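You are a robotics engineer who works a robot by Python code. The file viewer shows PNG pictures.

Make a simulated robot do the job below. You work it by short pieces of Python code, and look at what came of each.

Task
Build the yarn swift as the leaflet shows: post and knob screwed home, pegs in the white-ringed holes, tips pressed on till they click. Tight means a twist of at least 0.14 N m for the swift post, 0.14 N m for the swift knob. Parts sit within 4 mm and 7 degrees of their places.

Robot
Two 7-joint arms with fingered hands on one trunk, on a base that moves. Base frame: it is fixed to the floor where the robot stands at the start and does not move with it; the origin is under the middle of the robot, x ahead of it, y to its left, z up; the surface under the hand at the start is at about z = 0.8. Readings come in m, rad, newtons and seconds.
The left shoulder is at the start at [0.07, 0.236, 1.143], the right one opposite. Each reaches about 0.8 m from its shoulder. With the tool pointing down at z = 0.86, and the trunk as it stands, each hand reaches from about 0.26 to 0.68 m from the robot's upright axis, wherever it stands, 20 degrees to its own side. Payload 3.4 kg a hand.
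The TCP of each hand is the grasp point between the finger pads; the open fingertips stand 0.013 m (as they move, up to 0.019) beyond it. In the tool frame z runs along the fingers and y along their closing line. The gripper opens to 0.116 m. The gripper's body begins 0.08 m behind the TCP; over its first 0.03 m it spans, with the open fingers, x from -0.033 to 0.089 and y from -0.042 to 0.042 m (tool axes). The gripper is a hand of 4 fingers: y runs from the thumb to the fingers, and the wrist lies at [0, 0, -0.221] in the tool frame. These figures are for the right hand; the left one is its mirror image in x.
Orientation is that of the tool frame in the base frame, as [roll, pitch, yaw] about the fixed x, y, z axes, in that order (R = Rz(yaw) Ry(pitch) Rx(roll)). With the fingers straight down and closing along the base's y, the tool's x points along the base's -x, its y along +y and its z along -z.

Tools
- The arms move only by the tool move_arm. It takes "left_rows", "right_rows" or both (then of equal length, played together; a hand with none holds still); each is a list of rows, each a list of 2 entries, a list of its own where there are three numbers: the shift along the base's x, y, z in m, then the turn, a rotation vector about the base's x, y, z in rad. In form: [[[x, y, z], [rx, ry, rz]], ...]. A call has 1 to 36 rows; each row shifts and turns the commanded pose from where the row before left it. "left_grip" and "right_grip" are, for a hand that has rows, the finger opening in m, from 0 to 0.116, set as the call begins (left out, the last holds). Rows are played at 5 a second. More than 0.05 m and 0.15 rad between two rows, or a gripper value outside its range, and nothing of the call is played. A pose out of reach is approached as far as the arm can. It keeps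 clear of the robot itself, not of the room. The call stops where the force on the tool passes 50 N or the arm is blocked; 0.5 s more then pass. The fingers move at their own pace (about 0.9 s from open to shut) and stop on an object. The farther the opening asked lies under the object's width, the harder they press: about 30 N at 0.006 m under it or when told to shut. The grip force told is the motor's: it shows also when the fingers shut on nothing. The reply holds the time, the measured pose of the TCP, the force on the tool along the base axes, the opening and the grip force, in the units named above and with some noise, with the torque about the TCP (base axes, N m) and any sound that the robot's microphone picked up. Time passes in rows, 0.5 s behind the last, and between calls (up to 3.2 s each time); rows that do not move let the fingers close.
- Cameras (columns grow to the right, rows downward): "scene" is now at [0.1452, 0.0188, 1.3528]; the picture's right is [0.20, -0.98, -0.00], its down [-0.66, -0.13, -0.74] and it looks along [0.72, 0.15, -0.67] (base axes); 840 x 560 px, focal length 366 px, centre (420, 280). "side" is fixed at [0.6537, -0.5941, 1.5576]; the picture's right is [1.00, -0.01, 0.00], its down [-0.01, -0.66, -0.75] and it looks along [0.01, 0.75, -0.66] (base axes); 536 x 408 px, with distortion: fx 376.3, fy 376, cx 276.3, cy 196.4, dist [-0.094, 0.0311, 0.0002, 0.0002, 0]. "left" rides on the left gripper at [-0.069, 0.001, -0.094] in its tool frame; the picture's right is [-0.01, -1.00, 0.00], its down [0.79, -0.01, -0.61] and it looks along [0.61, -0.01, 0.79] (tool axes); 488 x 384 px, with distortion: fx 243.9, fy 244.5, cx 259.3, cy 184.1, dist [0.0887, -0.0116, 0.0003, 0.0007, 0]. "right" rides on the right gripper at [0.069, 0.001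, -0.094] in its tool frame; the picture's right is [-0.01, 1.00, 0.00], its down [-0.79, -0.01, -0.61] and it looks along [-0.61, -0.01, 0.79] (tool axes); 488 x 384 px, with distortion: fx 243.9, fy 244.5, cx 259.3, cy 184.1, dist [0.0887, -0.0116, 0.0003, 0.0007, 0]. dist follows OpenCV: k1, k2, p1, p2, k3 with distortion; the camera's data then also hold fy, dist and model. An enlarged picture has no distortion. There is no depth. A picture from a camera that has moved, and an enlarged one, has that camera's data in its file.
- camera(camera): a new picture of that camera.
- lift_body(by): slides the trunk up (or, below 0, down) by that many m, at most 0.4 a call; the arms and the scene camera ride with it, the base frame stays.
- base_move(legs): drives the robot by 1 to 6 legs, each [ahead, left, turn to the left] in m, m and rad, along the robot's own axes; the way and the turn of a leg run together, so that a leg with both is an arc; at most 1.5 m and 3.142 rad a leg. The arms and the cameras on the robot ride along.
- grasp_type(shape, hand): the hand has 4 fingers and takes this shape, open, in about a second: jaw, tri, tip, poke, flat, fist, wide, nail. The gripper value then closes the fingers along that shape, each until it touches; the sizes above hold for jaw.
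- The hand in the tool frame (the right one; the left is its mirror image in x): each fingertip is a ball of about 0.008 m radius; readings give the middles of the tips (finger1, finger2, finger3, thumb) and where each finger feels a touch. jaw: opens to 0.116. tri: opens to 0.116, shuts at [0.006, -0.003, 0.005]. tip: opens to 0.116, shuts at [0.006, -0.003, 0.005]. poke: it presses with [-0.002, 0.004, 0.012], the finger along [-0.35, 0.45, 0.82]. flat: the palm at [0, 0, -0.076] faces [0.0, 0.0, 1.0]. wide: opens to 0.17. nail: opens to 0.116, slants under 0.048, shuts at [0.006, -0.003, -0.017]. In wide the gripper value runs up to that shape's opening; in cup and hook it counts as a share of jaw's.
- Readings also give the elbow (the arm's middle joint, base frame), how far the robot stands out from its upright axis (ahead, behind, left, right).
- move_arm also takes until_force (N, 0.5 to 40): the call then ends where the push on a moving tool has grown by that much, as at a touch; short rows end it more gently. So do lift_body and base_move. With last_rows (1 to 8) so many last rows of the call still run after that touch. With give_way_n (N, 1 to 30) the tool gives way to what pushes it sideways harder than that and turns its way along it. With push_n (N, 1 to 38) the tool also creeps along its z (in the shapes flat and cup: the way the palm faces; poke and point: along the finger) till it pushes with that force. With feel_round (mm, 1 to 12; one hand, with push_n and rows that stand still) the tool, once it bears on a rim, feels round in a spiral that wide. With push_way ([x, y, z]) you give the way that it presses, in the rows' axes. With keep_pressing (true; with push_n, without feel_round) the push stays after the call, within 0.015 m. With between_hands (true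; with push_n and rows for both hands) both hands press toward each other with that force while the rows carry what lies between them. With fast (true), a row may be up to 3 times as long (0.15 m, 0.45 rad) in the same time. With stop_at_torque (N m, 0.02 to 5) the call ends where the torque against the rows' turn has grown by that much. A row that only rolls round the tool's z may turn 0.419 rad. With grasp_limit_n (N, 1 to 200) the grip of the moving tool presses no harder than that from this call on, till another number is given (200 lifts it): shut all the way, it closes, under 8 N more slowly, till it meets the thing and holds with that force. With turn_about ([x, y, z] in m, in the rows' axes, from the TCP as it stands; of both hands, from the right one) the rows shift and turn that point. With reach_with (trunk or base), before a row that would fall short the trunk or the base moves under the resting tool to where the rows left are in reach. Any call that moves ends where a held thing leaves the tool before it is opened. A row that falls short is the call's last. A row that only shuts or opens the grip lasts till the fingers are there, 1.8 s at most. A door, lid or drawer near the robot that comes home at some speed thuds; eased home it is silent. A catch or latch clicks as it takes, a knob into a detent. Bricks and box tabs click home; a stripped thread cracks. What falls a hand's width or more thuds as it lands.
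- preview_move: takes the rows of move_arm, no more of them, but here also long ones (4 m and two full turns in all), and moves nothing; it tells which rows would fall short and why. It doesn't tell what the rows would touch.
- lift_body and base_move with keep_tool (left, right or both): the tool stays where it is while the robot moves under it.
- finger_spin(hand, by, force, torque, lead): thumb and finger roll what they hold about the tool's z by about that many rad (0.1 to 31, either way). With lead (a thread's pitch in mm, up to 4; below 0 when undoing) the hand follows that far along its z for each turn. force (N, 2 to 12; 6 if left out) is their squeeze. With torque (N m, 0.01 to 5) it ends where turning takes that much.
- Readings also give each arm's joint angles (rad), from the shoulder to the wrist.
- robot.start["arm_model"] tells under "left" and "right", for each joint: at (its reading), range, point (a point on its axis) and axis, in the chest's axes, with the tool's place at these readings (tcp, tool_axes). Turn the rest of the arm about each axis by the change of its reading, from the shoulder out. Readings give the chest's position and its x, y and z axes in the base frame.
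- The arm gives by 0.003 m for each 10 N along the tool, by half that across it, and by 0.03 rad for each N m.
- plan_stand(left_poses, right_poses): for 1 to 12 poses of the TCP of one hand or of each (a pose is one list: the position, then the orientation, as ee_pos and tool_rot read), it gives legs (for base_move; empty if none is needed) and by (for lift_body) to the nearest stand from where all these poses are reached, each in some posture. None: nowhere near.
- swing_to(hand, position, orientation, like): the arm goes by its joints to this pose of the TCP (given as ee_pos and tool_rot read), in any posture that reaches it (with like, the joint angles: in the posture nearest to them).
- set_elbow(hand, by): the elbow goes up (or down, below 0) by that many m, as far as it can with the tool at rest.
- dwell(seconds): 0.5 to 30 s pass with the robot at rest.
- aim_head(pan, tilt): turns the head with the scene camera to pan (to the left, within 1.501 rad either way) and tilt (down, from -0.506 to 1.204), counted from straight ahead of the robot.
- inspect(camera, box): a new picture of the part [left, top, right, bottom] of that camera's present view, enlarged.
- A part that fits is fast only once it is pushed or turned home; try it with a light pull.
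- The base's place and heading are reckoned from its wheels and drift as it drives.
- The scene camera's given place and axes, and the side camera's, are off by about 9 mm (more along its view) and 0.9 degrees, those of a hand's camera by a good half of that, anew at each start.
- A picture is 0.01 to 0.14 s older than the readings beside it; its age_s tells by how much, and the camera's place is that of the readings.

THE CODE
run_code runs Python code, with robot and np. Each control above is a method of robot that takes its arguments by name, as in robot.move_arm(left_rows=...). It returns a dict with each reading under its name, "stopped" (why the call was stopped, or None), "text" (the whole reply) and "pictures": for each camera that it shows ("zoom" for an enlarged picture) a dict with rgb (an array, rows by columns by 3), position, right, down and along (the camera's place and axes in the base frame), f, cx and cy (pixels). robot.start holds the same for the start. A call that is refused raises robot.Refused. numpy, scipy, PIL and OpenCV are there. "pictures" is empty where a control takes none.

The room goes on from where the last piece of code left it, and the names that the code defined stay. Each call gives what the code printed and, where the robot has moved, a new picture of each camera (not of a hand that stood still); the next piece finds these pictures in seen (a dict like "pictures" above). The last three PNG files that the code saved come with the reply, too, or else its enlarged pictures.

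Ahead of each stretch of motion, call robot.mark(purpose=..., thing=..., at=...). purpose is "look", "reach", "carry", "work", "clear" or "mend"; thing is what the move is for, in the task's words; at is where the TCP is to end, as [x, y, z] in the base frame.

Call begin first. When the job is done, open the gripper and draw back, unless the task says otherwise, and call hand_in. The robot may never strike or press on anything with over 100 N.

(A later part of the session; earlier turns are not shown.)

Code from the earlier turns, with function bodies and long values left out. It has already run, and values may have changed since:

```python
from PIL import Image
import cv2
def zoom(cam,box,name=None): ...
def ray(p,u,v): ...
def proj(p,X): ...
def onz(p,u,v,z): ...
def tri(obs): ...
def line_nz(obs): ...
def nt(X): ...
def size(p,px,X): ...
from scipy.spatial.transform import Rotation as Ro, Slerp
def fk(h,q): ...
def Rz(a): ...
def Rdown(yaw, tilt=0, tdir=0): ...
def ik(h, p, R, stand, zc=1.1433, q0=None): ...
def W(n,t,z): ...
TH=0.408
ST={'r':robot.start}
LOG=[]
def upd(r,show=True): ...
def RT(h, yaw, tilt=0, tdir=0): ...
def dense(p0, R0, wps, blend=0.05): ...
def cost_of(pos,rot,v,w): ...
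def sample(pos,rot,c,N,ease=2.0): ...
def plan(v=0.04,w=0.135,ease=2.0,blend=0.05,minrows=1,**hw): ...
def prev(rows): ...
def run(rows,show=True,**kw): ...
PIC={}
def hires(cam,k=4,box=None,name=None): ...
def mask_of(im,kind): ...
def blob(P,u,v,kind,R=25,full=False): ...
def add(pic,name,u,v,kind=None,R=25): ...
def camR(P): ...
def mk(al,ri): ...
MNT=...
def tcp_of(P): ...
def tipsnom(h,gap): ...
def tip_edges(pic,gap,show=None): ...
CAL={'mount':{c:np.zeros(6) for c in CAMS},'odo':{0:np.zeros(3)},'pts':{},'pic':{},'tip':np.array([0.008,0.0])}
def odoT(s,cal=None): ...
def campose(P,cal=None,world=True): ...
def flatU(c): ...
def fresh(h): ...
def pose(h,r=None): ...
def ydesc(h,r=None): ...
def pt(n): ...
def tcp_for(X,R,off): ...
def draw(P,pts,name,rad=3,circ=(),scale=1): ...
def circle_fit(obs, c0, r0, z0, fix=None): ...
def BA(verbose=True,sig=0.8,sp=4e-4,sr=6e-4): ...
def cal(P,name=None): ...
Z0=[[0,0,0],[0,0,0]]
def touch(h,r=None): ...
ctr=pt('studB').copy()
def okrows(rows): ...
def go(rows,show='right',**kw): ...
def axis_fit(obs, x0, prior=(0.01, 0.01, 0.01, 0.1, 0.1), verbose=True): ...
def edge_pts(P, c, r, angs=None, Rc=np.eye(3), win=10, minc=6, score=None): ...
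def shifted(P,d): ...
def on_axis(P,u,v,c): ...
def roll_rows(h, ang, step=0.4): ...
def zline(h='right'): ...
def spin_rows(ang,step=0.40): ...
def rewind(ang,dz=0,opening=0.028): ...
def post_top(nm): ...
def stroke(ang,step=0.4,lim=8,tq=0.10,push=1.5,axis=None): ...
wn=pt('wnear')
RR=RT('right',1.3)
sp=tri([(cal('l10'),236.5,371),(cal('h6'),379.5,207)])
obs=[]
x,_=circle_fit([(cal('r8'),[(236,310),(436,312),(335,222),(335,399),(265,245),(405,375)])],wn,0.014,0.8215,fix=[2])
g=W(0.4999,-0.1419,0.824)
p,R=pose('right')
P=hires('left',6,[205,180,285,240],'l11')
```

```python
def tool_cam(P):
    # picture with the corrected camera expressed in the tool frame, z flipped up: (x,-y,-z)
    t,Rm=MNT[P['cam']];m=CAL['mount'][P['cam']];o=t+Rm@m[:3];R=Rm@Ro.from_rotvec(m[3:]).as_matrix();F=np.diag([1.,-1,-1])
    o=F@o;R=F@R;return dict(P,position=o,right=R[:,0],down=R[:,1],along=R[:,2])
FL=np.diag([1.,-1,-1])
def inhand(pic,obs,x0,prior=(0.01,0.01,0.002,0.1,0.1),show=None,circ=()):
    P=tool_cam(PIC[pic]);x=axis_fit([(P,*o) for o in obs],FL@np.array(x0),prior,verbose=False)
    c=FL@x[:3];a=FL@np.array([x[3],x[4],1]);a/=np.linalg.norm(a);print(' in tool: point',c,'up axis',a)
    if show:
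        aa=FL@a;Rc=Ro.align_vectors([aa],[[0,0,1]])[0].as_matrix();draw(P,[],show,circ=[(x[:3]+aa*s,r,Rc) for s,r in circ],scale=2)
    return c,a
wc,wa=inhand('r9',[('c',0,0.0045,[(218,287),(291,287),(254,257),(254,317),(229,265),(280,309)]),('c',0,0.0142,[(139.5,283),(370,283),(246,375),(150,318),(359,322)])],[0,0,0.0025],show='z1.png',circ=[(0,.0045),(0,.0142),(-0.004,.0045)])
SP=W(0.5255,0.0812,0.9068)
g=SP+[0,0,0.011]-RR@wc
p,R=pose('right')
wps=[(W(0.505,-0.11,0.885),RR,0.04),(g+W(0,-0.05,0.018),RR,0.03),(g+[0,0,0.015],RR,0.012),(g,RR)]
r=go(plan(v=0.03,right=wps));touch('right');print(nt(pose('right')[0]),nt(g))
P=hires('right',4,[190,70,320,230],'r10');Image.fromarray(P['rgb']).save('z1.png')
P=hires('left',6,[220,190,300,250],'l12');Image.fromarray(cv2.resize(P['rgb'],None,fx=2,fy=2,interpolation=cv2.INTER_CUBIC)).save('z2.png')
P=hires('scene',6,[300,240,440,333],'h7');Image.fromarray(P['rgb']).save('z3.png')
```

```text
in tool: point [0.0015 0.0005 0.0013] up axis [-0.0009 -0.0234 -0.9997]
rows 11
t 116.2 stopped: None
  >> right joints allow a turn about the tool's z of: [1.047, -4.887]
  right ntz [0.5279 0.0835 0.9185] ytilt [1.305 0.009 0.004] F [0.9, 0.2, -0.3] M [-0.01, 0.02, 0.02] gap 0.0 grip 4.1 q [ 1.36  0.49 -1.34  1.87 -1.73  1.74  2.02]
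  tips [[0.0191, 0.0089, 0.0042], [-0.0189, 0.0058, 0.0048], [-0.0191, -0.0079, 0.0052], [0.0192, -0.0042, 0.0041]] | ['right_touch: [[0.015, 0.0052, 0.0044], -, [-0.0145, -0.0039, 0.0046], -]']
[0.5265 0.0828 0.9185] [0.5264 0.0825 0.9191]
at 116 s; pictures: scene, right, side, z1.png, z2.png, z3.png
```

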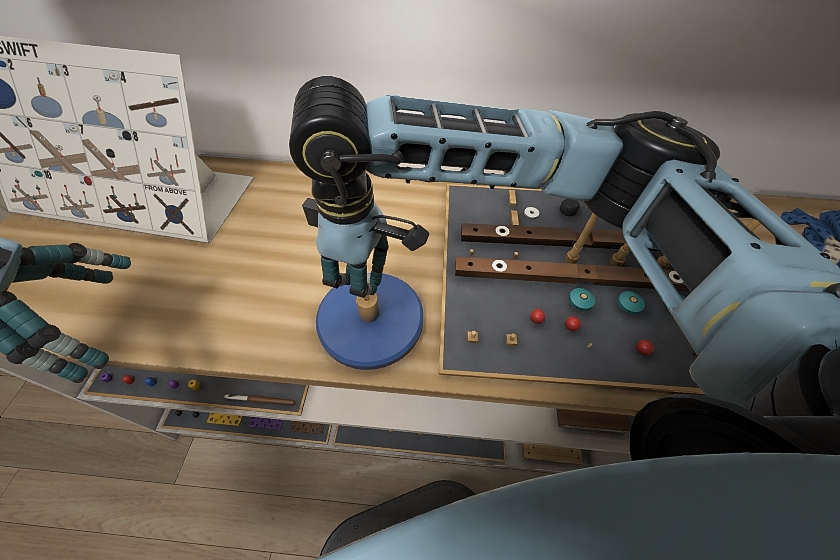

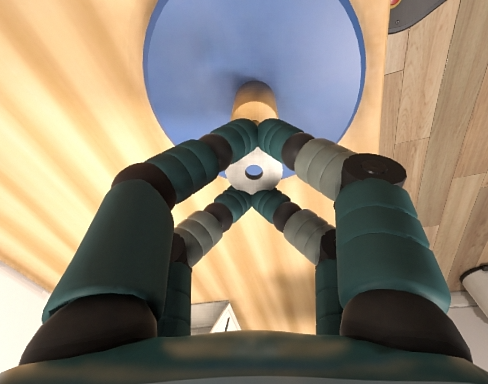

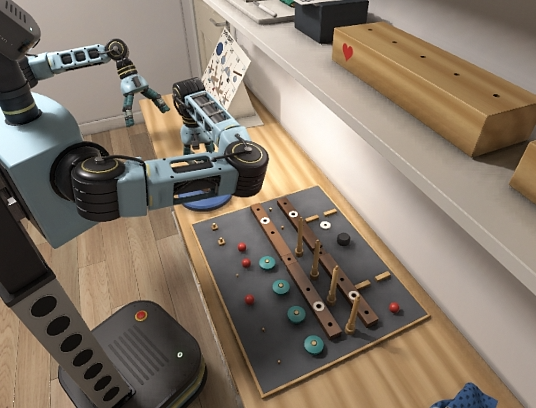

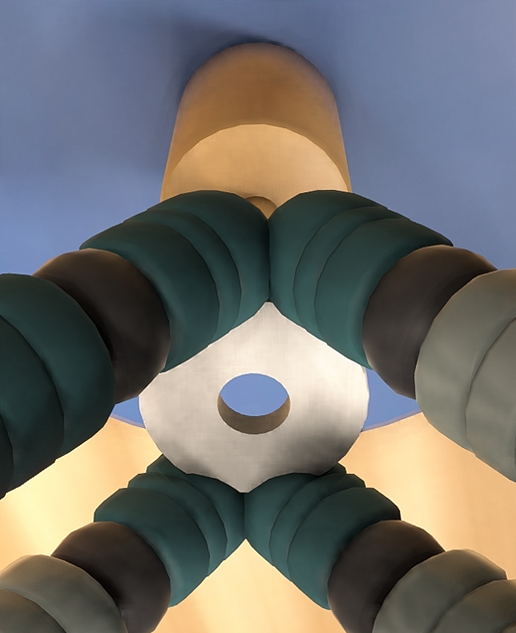

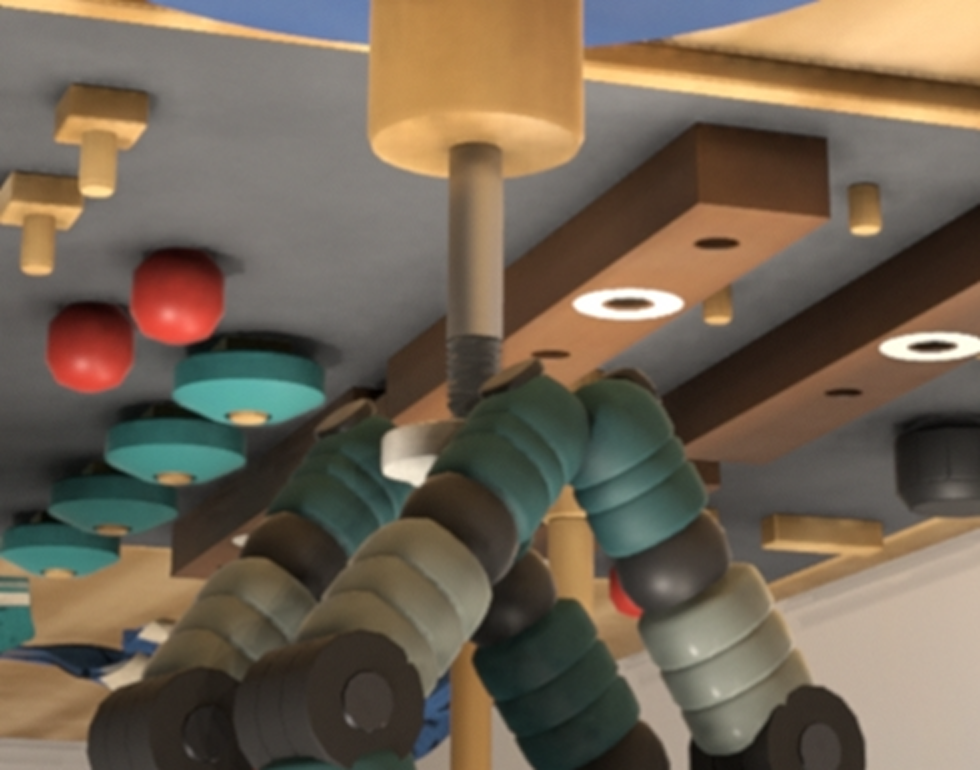

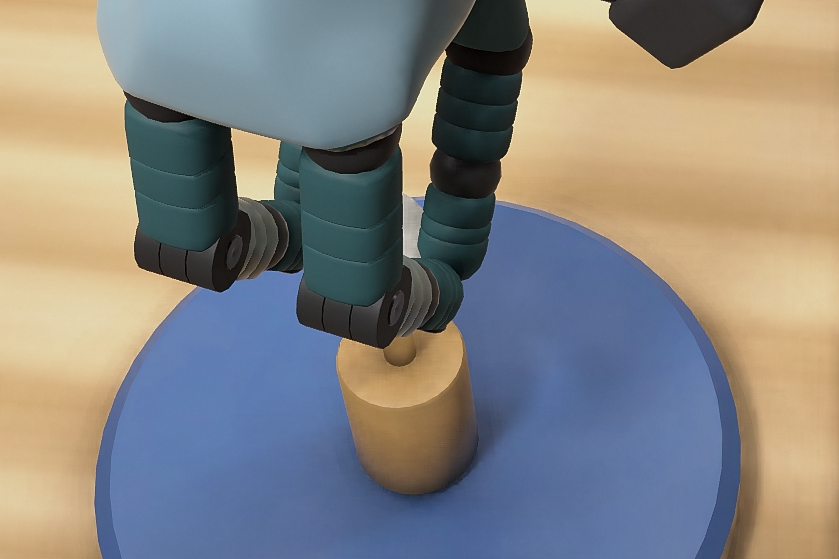

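```python
P=cal('r10');p,R=tcp_of(PIC['r10'])
e=edge_pts(P,[SP[0],SP[1],0.8667],0.016,angs=TH+1.3+np.pi+np.linspace(-1.3,1.3,13),win=10,minc=3)
xs=axis_fit([(P,'c',0,0.016,e),(P,'c',-0.045,0.016,[(258,42.5),(215,56),(303,56)])],[SP[0],SP[1],0.8667],prior=(.01,.01,.0005,1e-4,1e-4))
wn_=onz(P,254,403,(p+R@wc)[2]);print('washer',nt(wn_),nt(p+R@wc))
d=xs[:3]-wn_;d[2]=0;print('shift',nt(d))
```

```text
fit ntz [0.5255 0.0805 0.8665] tilt n,t [ 0. -0.] +- [0.1 0.2 0.5 0.1 0.1] res mm 0.42
washer [0.5256 0.0812 0.9172] [0.5256 0.0815 0.9172]
shift [-0.0002 -0.0007  0.    ]
at 116 s; pictures: none, as the robot has not moved
```

```python
p,R=pose('right');d=W(-0.0004,-0.0005,0)
robot.mark(purpose="carry",thing="washer",at=[p[0],p[1],0.877])
r=go(plan(v=0.005,ease=1,right=[(p+d+[0,0,-0.003],R,0.001),(np.r_[(p+d)[:2],0.8765],R)]),until_force=2.5);touch('right')
P=hires('right',4,[190,100,320,280]);Image.fromarray(P['rgb']).save('z1.png')
P=hires('left',6,[220,170,300,230]);Image.fromarray(cv2.resize(P['rgb'][::-1,::-1],None,fx=2,fy=2,interpolation=cv2.INTER_CUBIC)).save('z2.png')
```

```text
rows 10
t 117.5 stopped: stopped in row 4 (right hand): the force on the tool changed by as much as was asked; the commanded pose now lies on the row's line, as far along as the tool got
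  >> right joints allow a turn about the tool's z of: [1.047, -4.887] | stopped in row 4 (right hand): the force on the tool changed by as much as was asked; the commanded pose now lies on the row's line, as far along as the tool got
  right ntz [0.5244 0.0831 0.9117] ytilt [1.305 0.009 0.004] F [0.2, 0.1, 0.5] M [-0.01, 0.04, -0.02] gap 0.0 grip 3.4 q [ 1.35  0.5  -1.35  1.88 -1.74  1.73  2.02]
  tips [[0.0187, 0.0083, 0.0036], [-0.0189, 0.0058, 0.0048], [-0.0198, -0.0069, 0.0051], [0.0192, -0.0042, 0.0041]] | []
at 117 s; pictures: scene, right, side, z1.png, z2.png
```

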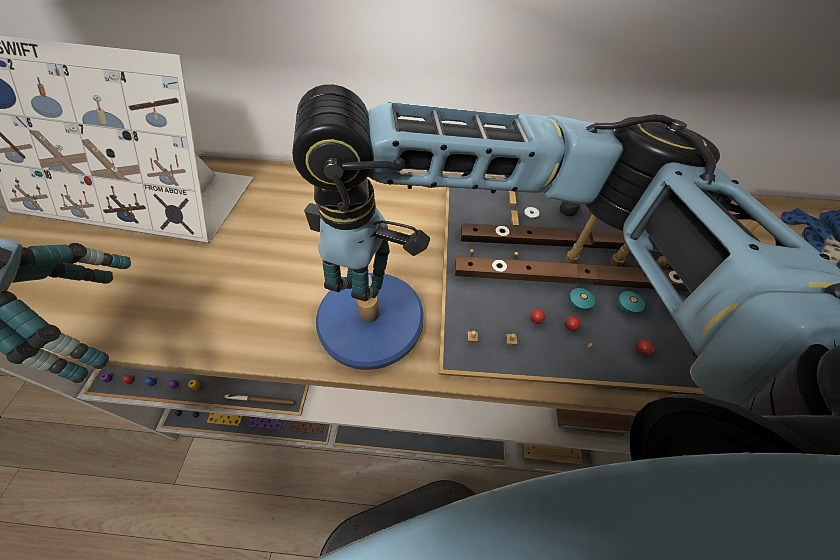

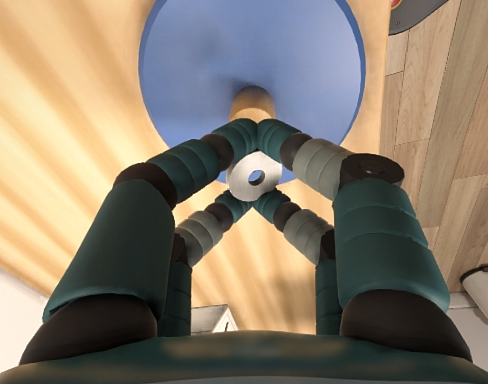

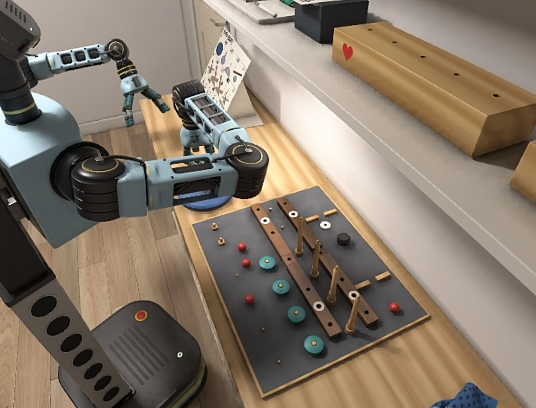

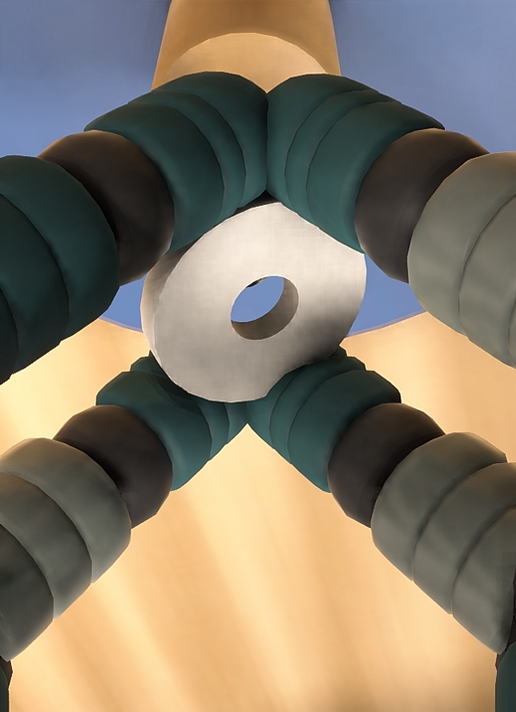

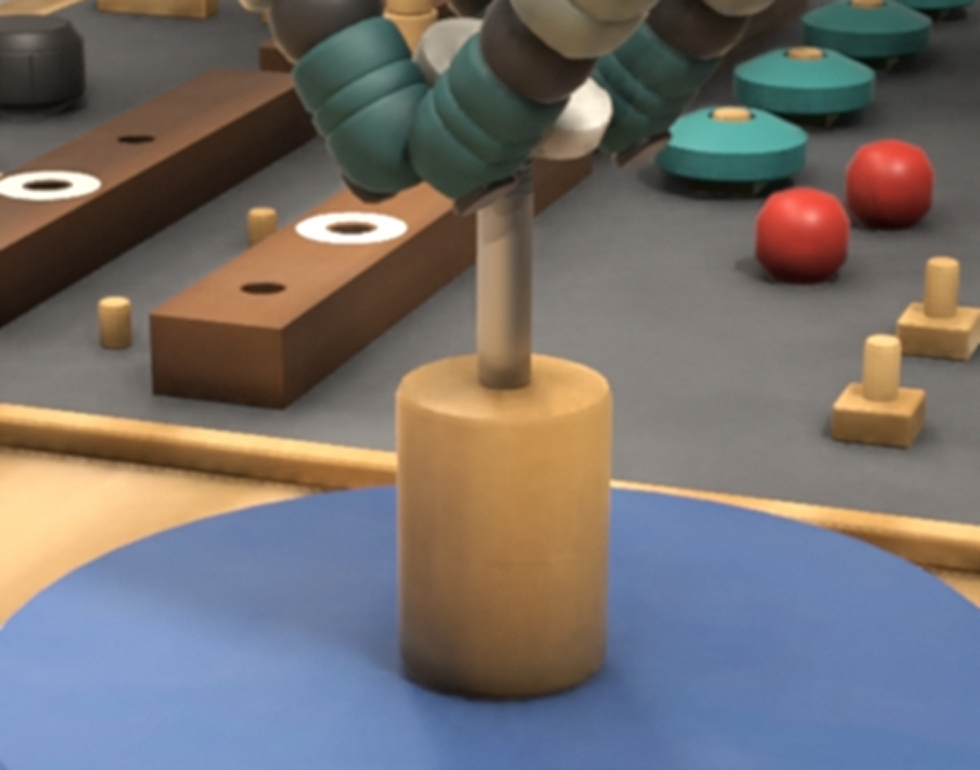

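```python
P=hires('right',6,[205,70,305,215],'r11');Image.fromarray(P['rgb']).save('z1.png')
P=hires('left',6,[220,190,300,250],'l13');Image.fromarray(cv2.resize(P['rgb'],None,fx=2,fy=2,interpolation=cv2.INTER_CUBIC)).save('z2.png')
P=hires('scene',6,[300,240,440,333],'h8');Image.fromarray(P['rgb']).save('z3.png')
print(nt(tcp_of(PIC['r11'])[0]))
```

```text
[0.5243 0.0833 0.9122]
at 117 s; pictures: z1.png, z2.png, z3.png
```

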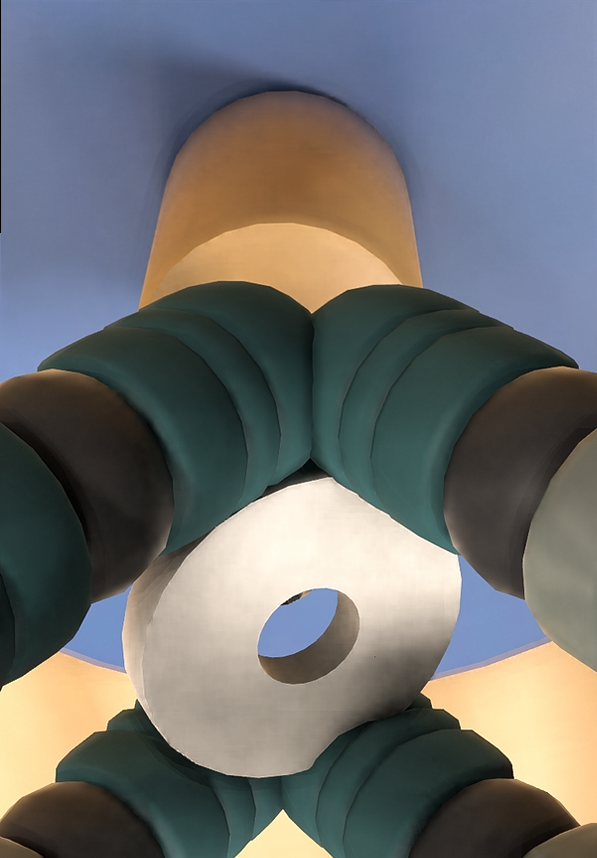

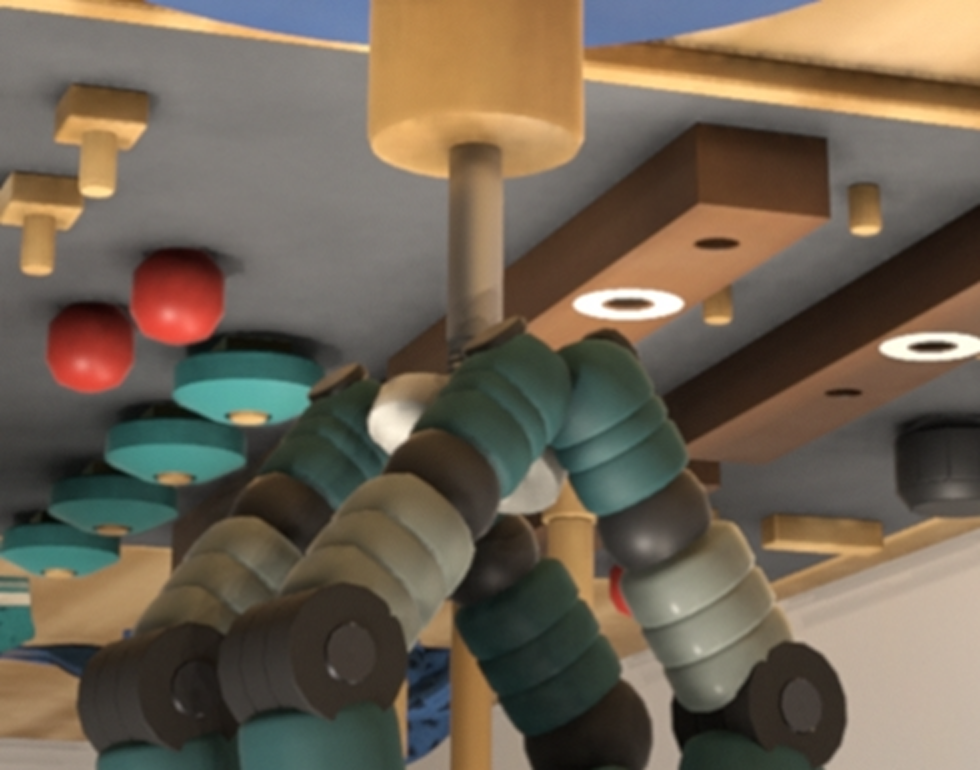

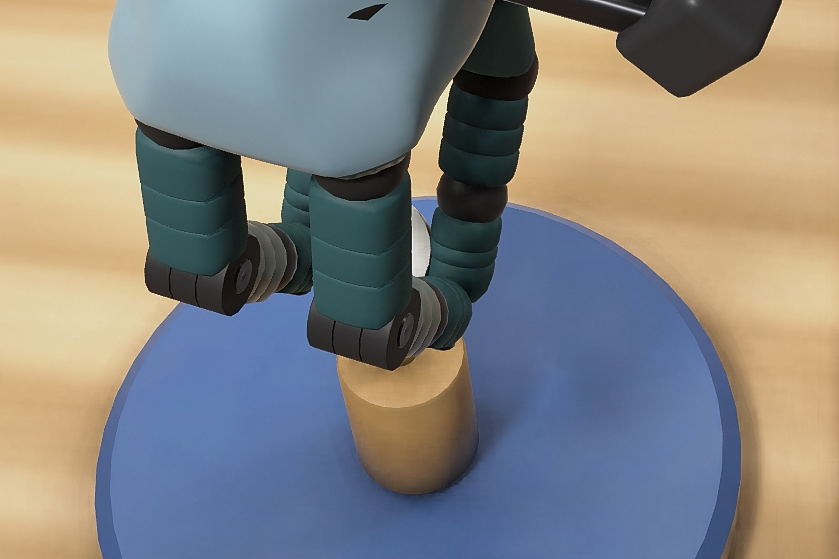

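```python
P=cal('r11');p,R=tcp_of(PIC['r11'])
e=edge_pts(P,[SP[0],SP[1],0.8667],0.016,angs=TH+1.3+np.pi+np.linspace(-1.0,1.0,13),win=14,minc=2)
xs=axis_fit([(P,'c',0,0.016,e),(P,'c',-0.045,0.016,[(286,91),(225,109),(350,111)])],[SP[0],SP[1],0.8667],prior=(.01,.01,.0005,1e-4,1e-4))
hole=[(258,652),(272,611),(300,593),(328,588),(359,620),(345,660),(295,684),(270,676)]
rim=[(141,675),(150,620),(190,555),(290,488),(461,590),(440,670),(260,777),(175,750)]
Pl=cal('l13')
xw=axis_fit([(P,'c',0,0.0045,hole),(P,'c',0,0.0142,rim)],[SP[0],SP[1],0.912,*W(-0.4,0.2,0)[:2]],prior=(.01,.01,.01,.5,.5))
a=np.array([xw[3],xw[4],1]);a/=np.linalg.norm(a);Rc=Ro.align_vectors([a],[[0,0,1]])[0].as_matrix()
print('bottom centre',nt(xw[:3]-a*0.004),'tilt deg',np.degrees(np.arccos(a[2])),'axis in tool',R.T@a)
C=[(xw[:3],.0045,Rc),(xw[:3],.0142,Rc),(xw[:3]-a*.004,.0045,Rc),(xw[:3]-a*.004,.0142,Rc),([xs[0],xs[1],0.9067],0.003),([xs[0],xs[1],0.9052],0.004)]
draw(P,[],'z1.png',circ=C);draw(Pl,[],'z2.png',circ=C,scale=2)
```

```text
fit ntz [0.5255 0.082  0.8666] tilt n,t [-0. -0.] +- [0.1 0.2 0.5 0.1 0.1] res mm 1.86
 fit ntz [0.5225 0.083  0.9142] tilt n,t [-0.4345  0.1   ] +- [ 0.1  0.9  1.1 24.2 23.3] res mm 0.15
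bottom centre [0.5241 0.0827 0.9106] tilt deg 24.029259013881287 axis in tool [ 0.0087  0.4022 -0.9155]
at 117 s; pictures: z1.png, z2.png
```

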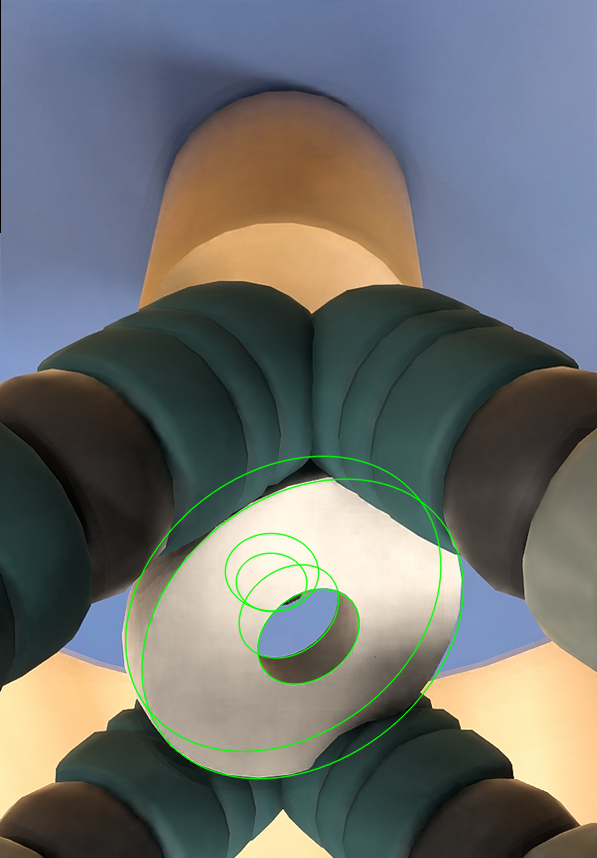

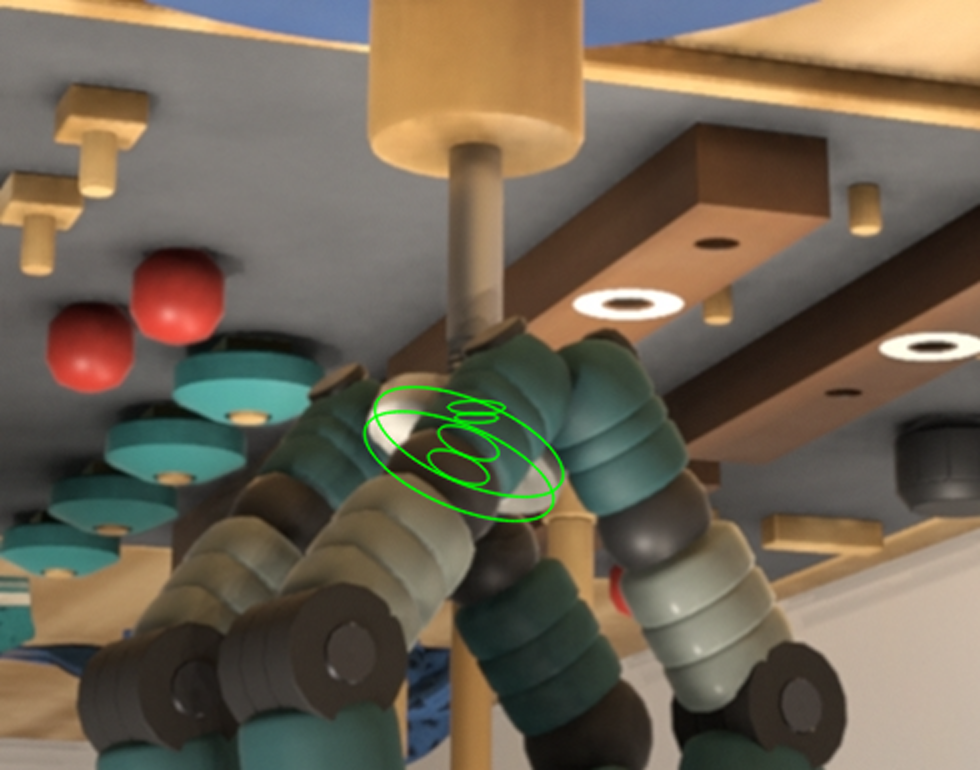

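```python
import ast,re
def cmd_pos(h='right'):
    acc=[]
    for k in range(5):
        d=np.ones(3)*k*0.0002
        t=robot.preview_move(**{h+'_rows':[[d.tolist(),[0,0,0]]]})['text']
        acc.append(np.mean(ast.literal_eval(t.split('(base frame): ')[1].split('\n')[0]),0)-d)
    R=pose(h,ST['r'])[1];return np.mean(acc,0)-R@np.mean(ST['r'][h+'_fingertips'],0)
print('cmd',nt(cmd_pos()),'meas',nt(ST['r']['right_ee_pos']),'cam',nt(pose('right')[0]))
for l in LOG[-6:]: print(l['clock'],nt(l['right_ee_pos']),l['chest position'],l['chest axes'][2],l['robot x, y, heading'],l['right_joint angles'])
```

```text
cmd [0.5256 0.0817 0.9121] meas [0.5244 0.0831 0.9117] cam [0.5243 0.0833 0.9122]
108.1 [ 0.5006 -0.1411  0.8442] [0.1266, 0.0153, 1.142] [0.0013, 0.0015, 1.0] [0.1259, 0.0077, 0.825] [1.082, 1.403, -1.395, 2.468, -1.862, 1.445, 1.766]
109.5 [ 0.4977 -0.1416  0.8228] [0.1265, 0.0153, 1.142] [0.0012, 0.0015, 1.0] [0.1259, 0.0077, 0.825] [1.035, 1.391, -1.429, 2.452, -1.934, 1.401, 1.775]
111.5 [ 0.4995 -0.1413  0.822 ] [0.1269, 0.0156, 1.142] [0.0016, 0.0017, 1.0] [0.1259, 0.0077, 0.825] [1.035, 1.388, -1.429, 2.449, -1.934, 1.401, 1.775]
112.9 [ 0.498  -0.1419  0.8398] [0.1266, 0.0154, 1.142] [0.0013, 0.0016, 1.0] [0.1259, 0.0077, 0.825] [1.061, 1.407, -1.395, 2.475, -1.881, 1.435, 1.772]
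116.2 [0.5279 0.0835 0.9185] [0.1256, 0.0174, 1.1379] [0.0012, 0.0026, 1.0] [0.1259, 0.0077, 0.825] [1.356, 0.494, -1.34, 1.869, -1.728, 1.742, 2.021]
117.5 [0.5244 0.0831 0.9117] [0.1255, 0.0174, 1.1379] [0.0011, 0.0027, 1.0] [0.1259, 0.0077, 0.825] [1.346, 0.499, -1.347, 1.88, -1.738, 1.733, 2.025]
at 117 s; pictures: scene, side
```

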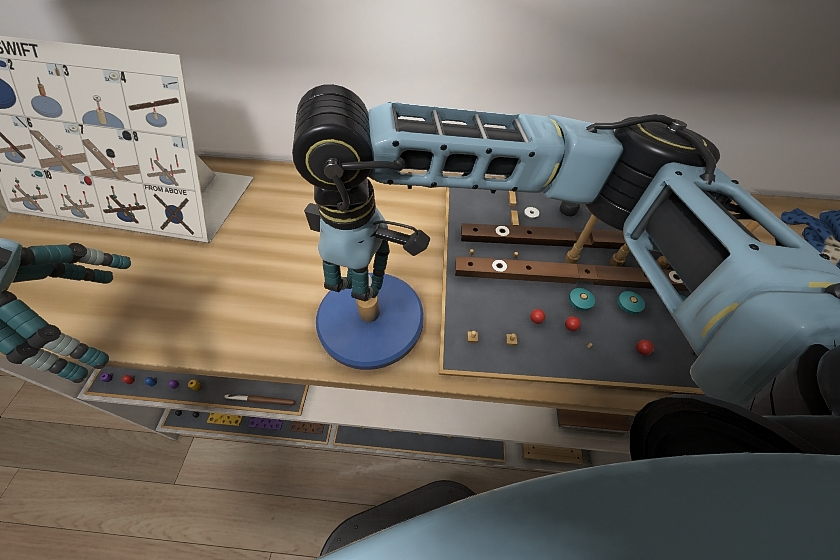

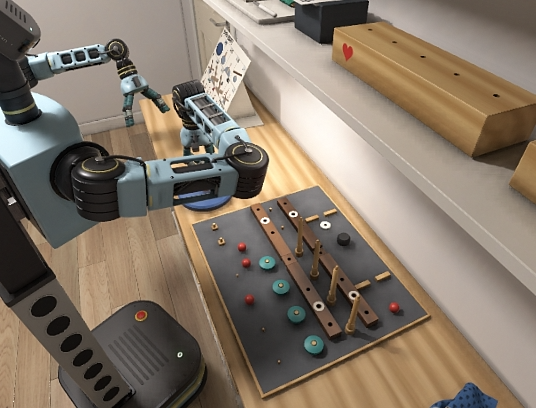

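```python
robot.mark(purpose="mend",thing="washer",at=W(0.5262,0.0805,0.908).tolist())
rows={'right_rows':[[W(0.0006,-0.0007,-0.0005).tolist(),[0,0,0]],[W(0.0005,-0.0006,-0.0005).tolist(),[0,0,0]],[[0,0,-0.001],[0,0,0]],[[0,0,-0.001],[0,0,0]],[[0,0,-0.001],[0,0,0]]]}
r=run(rows,'right');touch('right');print(nt(pose('right')[0]))
P=hires('right',6,[205,90,305,230],'r12');Image.fromarray(P['rgb']).save('z1.png')
P=hires('left',6,[220,180,300,240],'l14');Image.fromarray(cv2.resize(P['rgb'][::-1,::-1],None,fx=2,fy=2,interpolation=cv2.INTER_CUBIC)).save('z2.png')
```

```text
t 119.0 stopped: None
  >> right joints allow a turn about the tool's z of: [1.047, -4.887]
  right ntz [0.5266 0.0811 0.908 ] ytilt [1.304 0.006 0.004] F [-0.6, -0.9, -0.4] M [0.01, 0.0, 0.01] gap 0.0 grip 2.5 q [ 1.34  0.5  -1.35  1.88 -1.74  1.72  2.02]
  tips [[0.0187, 0.0083, 0.0036], [-0.0192, 0.0057, 0.0034], [-0.0198, -0.0069, 0.0051], [0.0181, -0.0032, 0.0033]] | []
[0.5256 0.0804 0.9091]
at 119 s; pictures: scene, right, side, z1.png, z2.png
```

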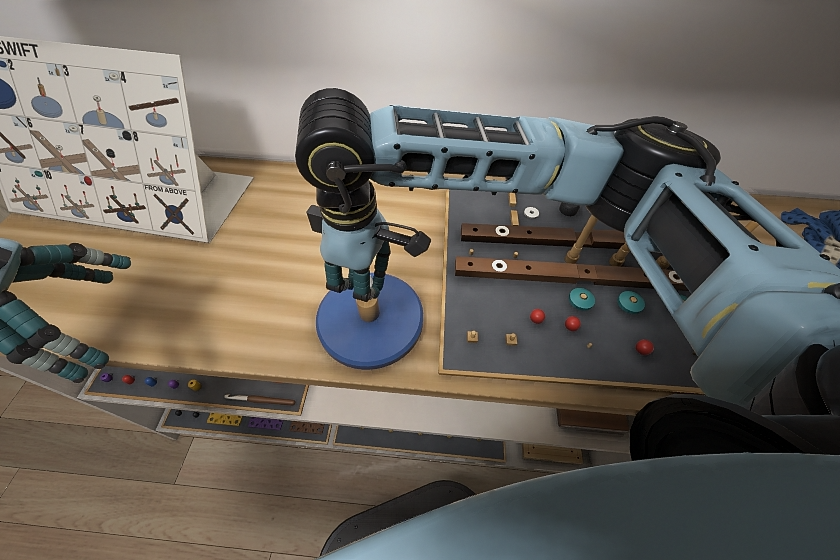

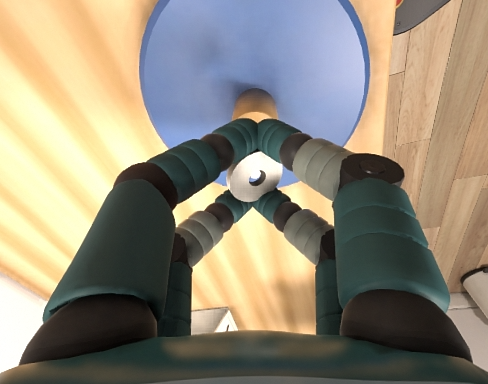

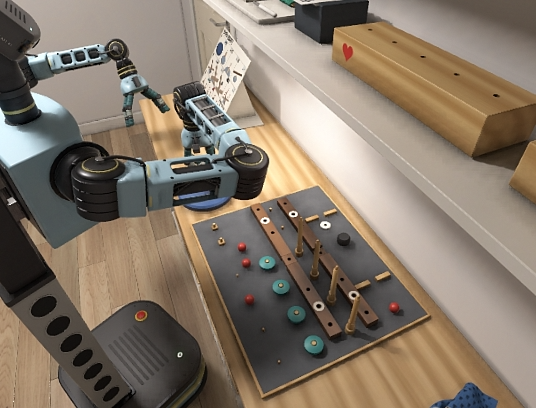

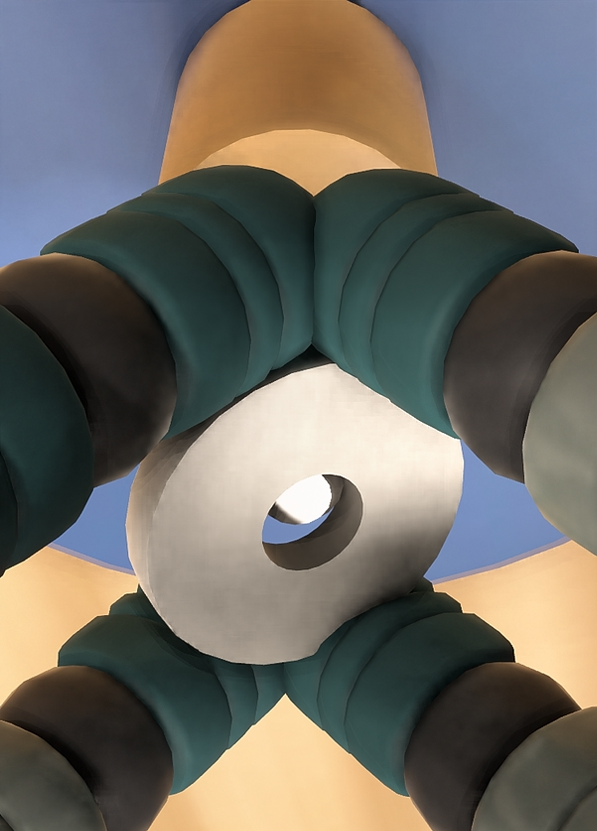

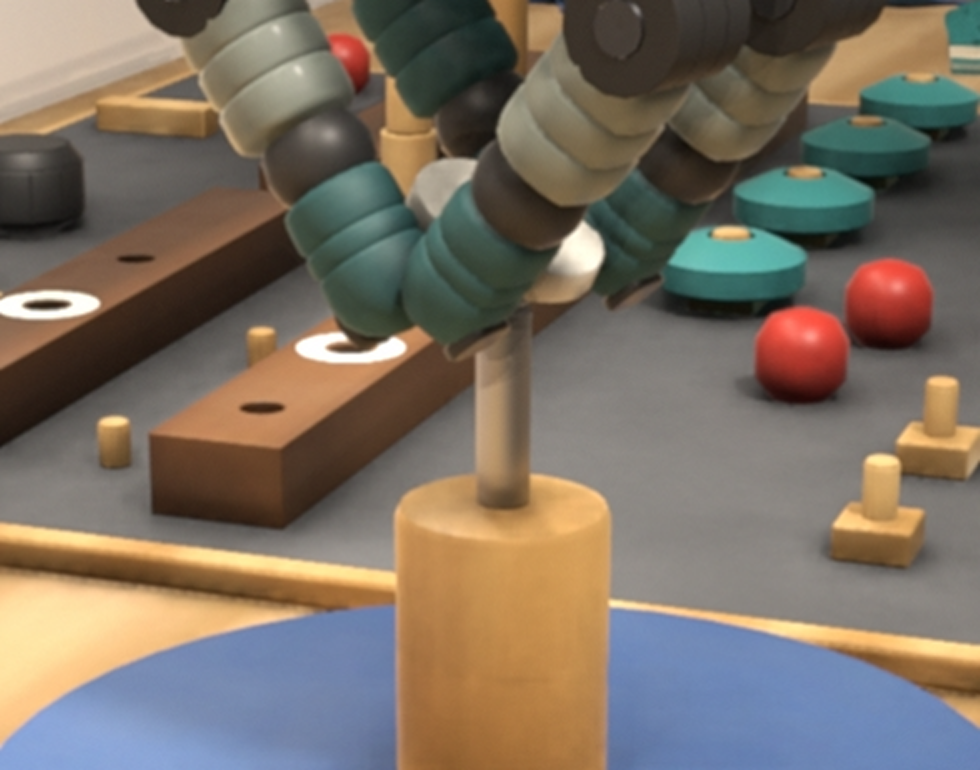

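```python
rows={'right_rows':[[[0,0,-0.001],[0,0,0]]]*4}
r=run(rows,'right');touch('right');print(nt(pose('right')[0]))
P=hires('right',6,[205,90,305,230],'r12');Image.fromarray(P['rgb']).save('z1.png')
P=hires('left',6,[220,180,300,240],'l14');Image.fromarray(cv2.resize(P['rgb'][::-1,::-1],None,fx=2,fy=2,interpolation=cv2.INTER_CUBIC)).save('z2.png')
```

```text
t 120.3 stopped: None
  >> right joints allow a turn about the tool's z of: [1.047, -4.887]
  right ntz [0.5266 0.0805 0.904 ] ytilt [1.305 0.008 0.004] F [-2.5, -0.5, 0.3] M [0.03, -0.01, 0.0] gap 0.0 grip 3.1 q [ 1.33  0.51 -1.36  1.88 -1.75  1.72  2.01]
  tips [[0.0187, 0.0083, 0.0036], [-0.0192, 0.0057, 0.0034], [-0.0198, -0.0069, 0.0051], [0.0181, -0.0032, 0.0033]] | []
[0.528  0.0814 0.904 ]
at 120 s; pictures: scene, right, side, z1.png, z2.png
```

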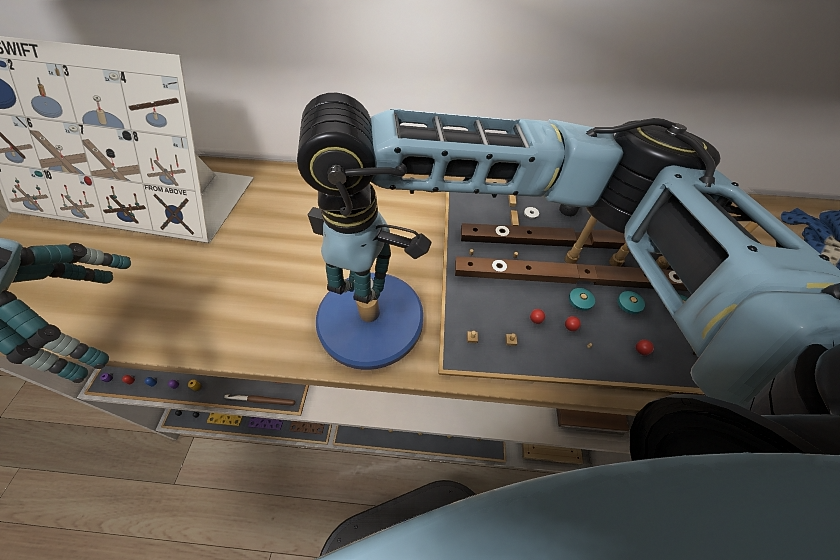

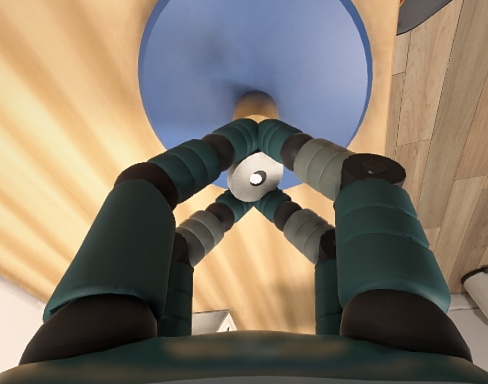

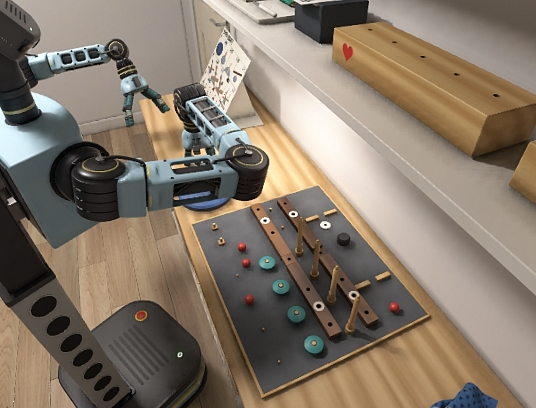

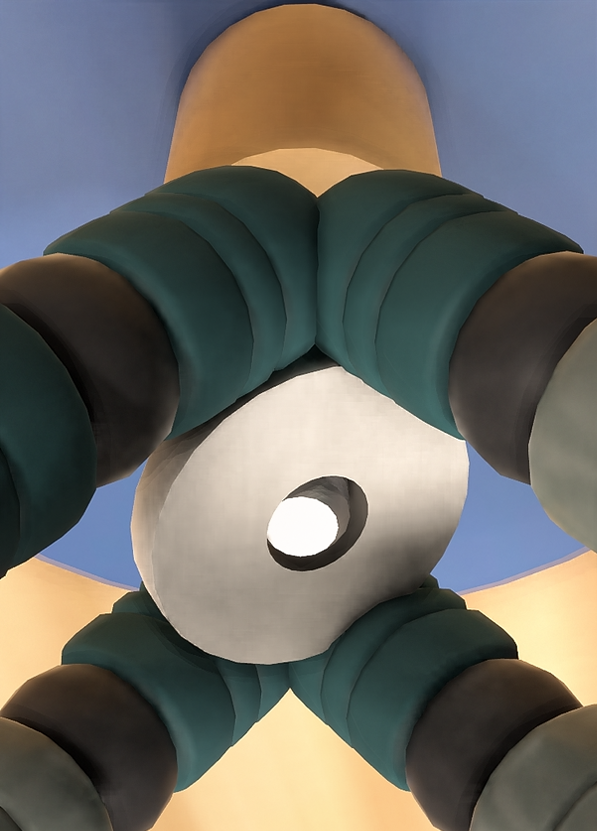

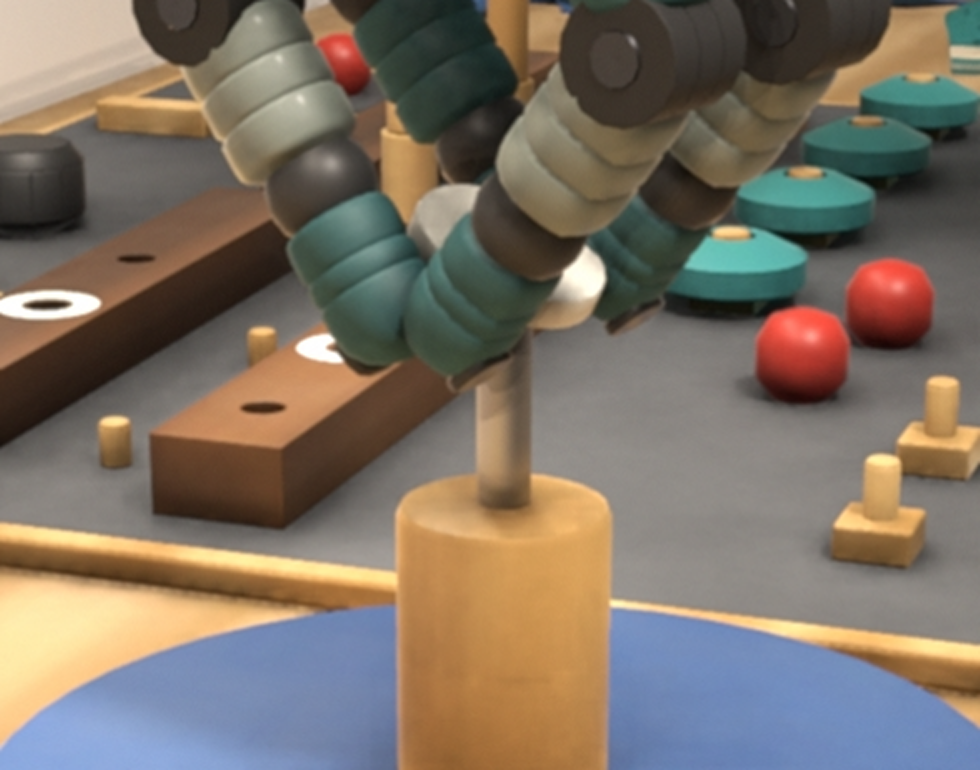

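```python
robot.mark(purpose="carry",thing="washer",at=W(0.5258,0.0808,0.879).tolist())
rows={'right_rows':[[W(-0.0007,0.0002,-0.0015).tolist(),[0,0,0]]]+[[[0,0,-0.002],[0,0,0]]]*3+[[[0,0,-0.0035],[0,0,0]]]*5}
r=run(rows,'right',until_force=4);touch('right');print(nt(pose('right')[0]))
P=hires('right',4,[190,100,320,280]);Image.fromarray(P['rgb']).save('z1.png')
P=hires('left',6,[220,180,300,240],'l14');Image.fromarray(cv2.resize(P['rgb'][::-1,::-1],None,fx=2,fy=2,interpolation=cv2.INTER_CUBIC)).save('z2.png')
```

```text
t 122.8 stopped: None
  >> right joints allow a turn about the tool's z of: [1.047, -4.887]
  right ntz [0.5267 0.0819 0.8808] ytilt [1.305 0.008 0.004] F [0.7, -0.3, 2.4] M [-0.03, 0.0, 0.02] gap 0.0 grip 3.4 q [ 1.29  0.51 -1.39  1.87 -1.8   1.68  2.01]
  tips [[0.0186, 0.0076, 0.0033], [-0.0192, 0.0057, 0.0034], [-0.0198, -0.0069, 0.0051], [0.0181, -0.0032, 0.0033]] | []
[0.5255 0.0818 0.8817]
at 123 s; pictures: scene, right, side, z1.png, z2.png
```

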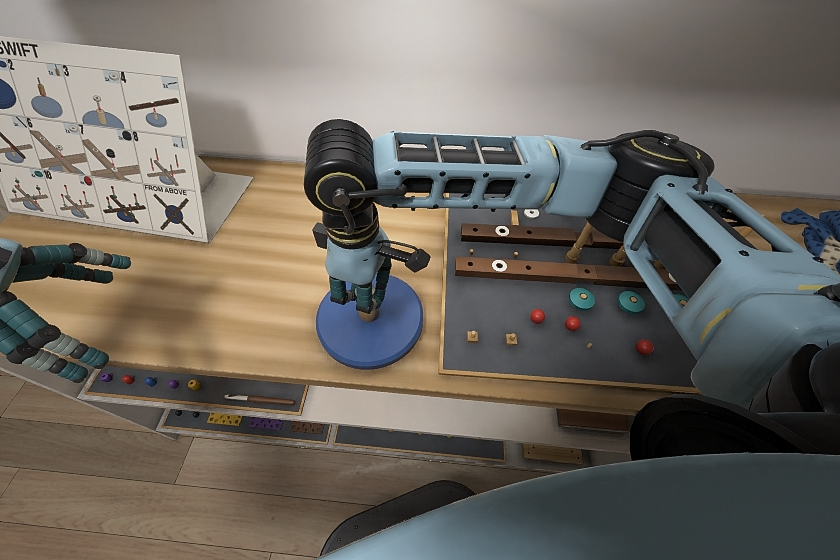

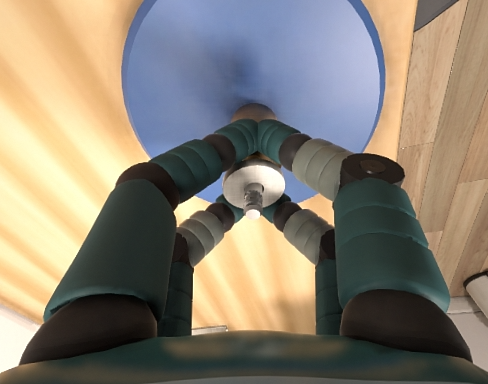

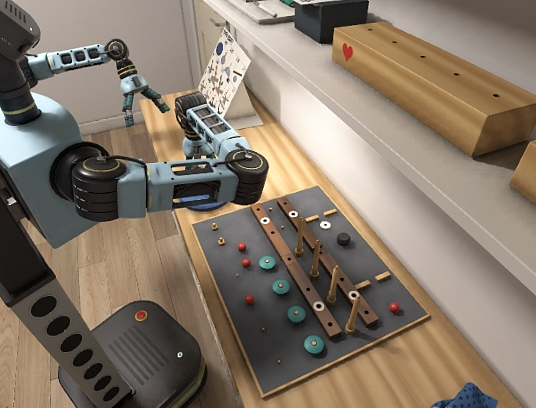

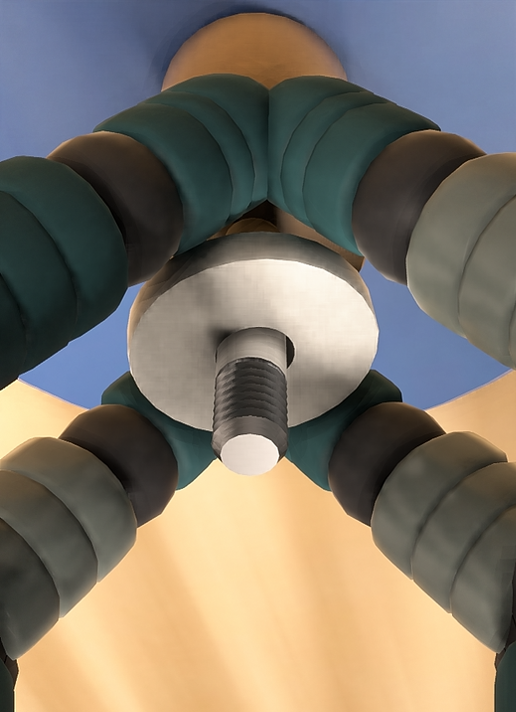

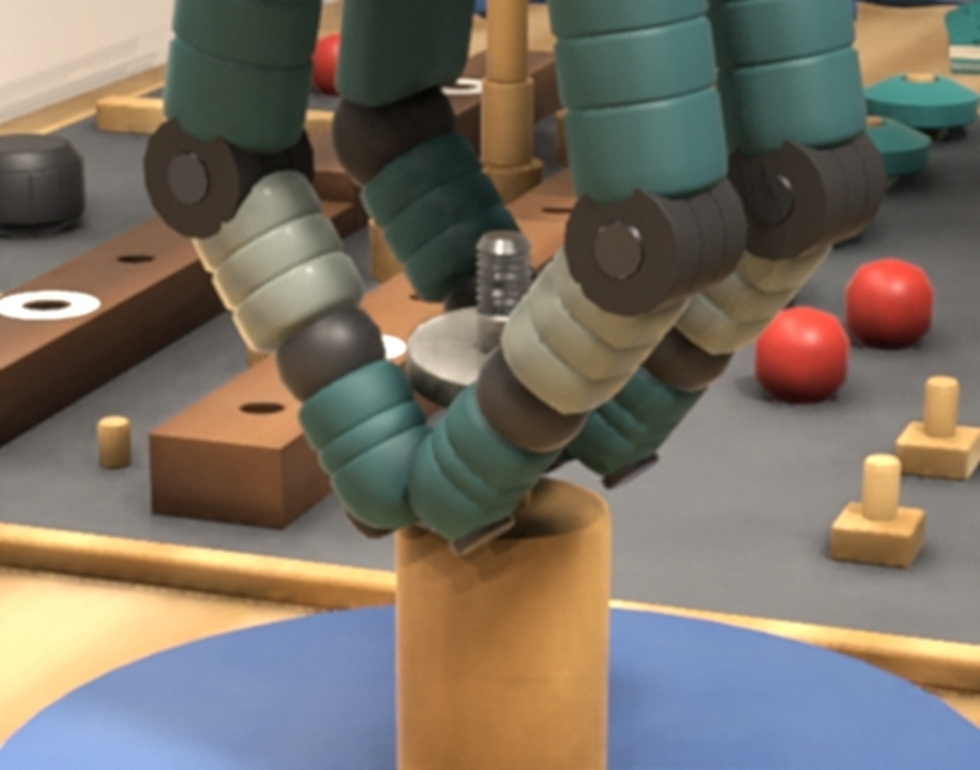

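```python
robot.mark(purpose="clear",thing="washer",at=W(0.5258,0.0808,0.905).tolist())
rows={'right_rows':[Z0,Z0,[[0,0,0.006],[0,0,0]],[[0,0,0.012],[0,0,0]],[[0,0,0.008],[0,0,0]]]}
r=run(rows,'right',right_grip=0.03);touch('right');print(nt(pose('right')[0]))
P=hires('right',4,[190,70,320,230]);Image.fromarray(P['rgb']).save('z1.png')
P=hires('left',6,[220,180,300,240],'l14');Image.fromarray(cv2.resize(P['rgb'][::-1,::-1],None,fx=2,fy=2,interpolation=cv2.INTER_CUBIC)).save('z2.png')
```

```text
t 125.0 stopped: None
  >> right joints allow a turn about the tool's z of: [1.047, -4.887]
  right ntz [0.5257 0.0815 0.9063] ytilt [1.305 0.007 0.004] F [-1.0, 1.1, 0.1] M [0.03, 0.01, -0.01] gap 0.0293 grip 0.1 q [ 1.33  0.5  -1.36  1.88 -1.75  1.72  2.02]
  tips [[0.0188, 0.0232, 0.0052], [-0.0194, 0.0221, 0.0045], [-0.0183, -0.0221, 0.005], [0.0189, -0.0232, 0.0053]] | []
[0.5252 0.082  0.9051]
at 125 s; pictures: scene, right, side, z1.png, z2.png
```

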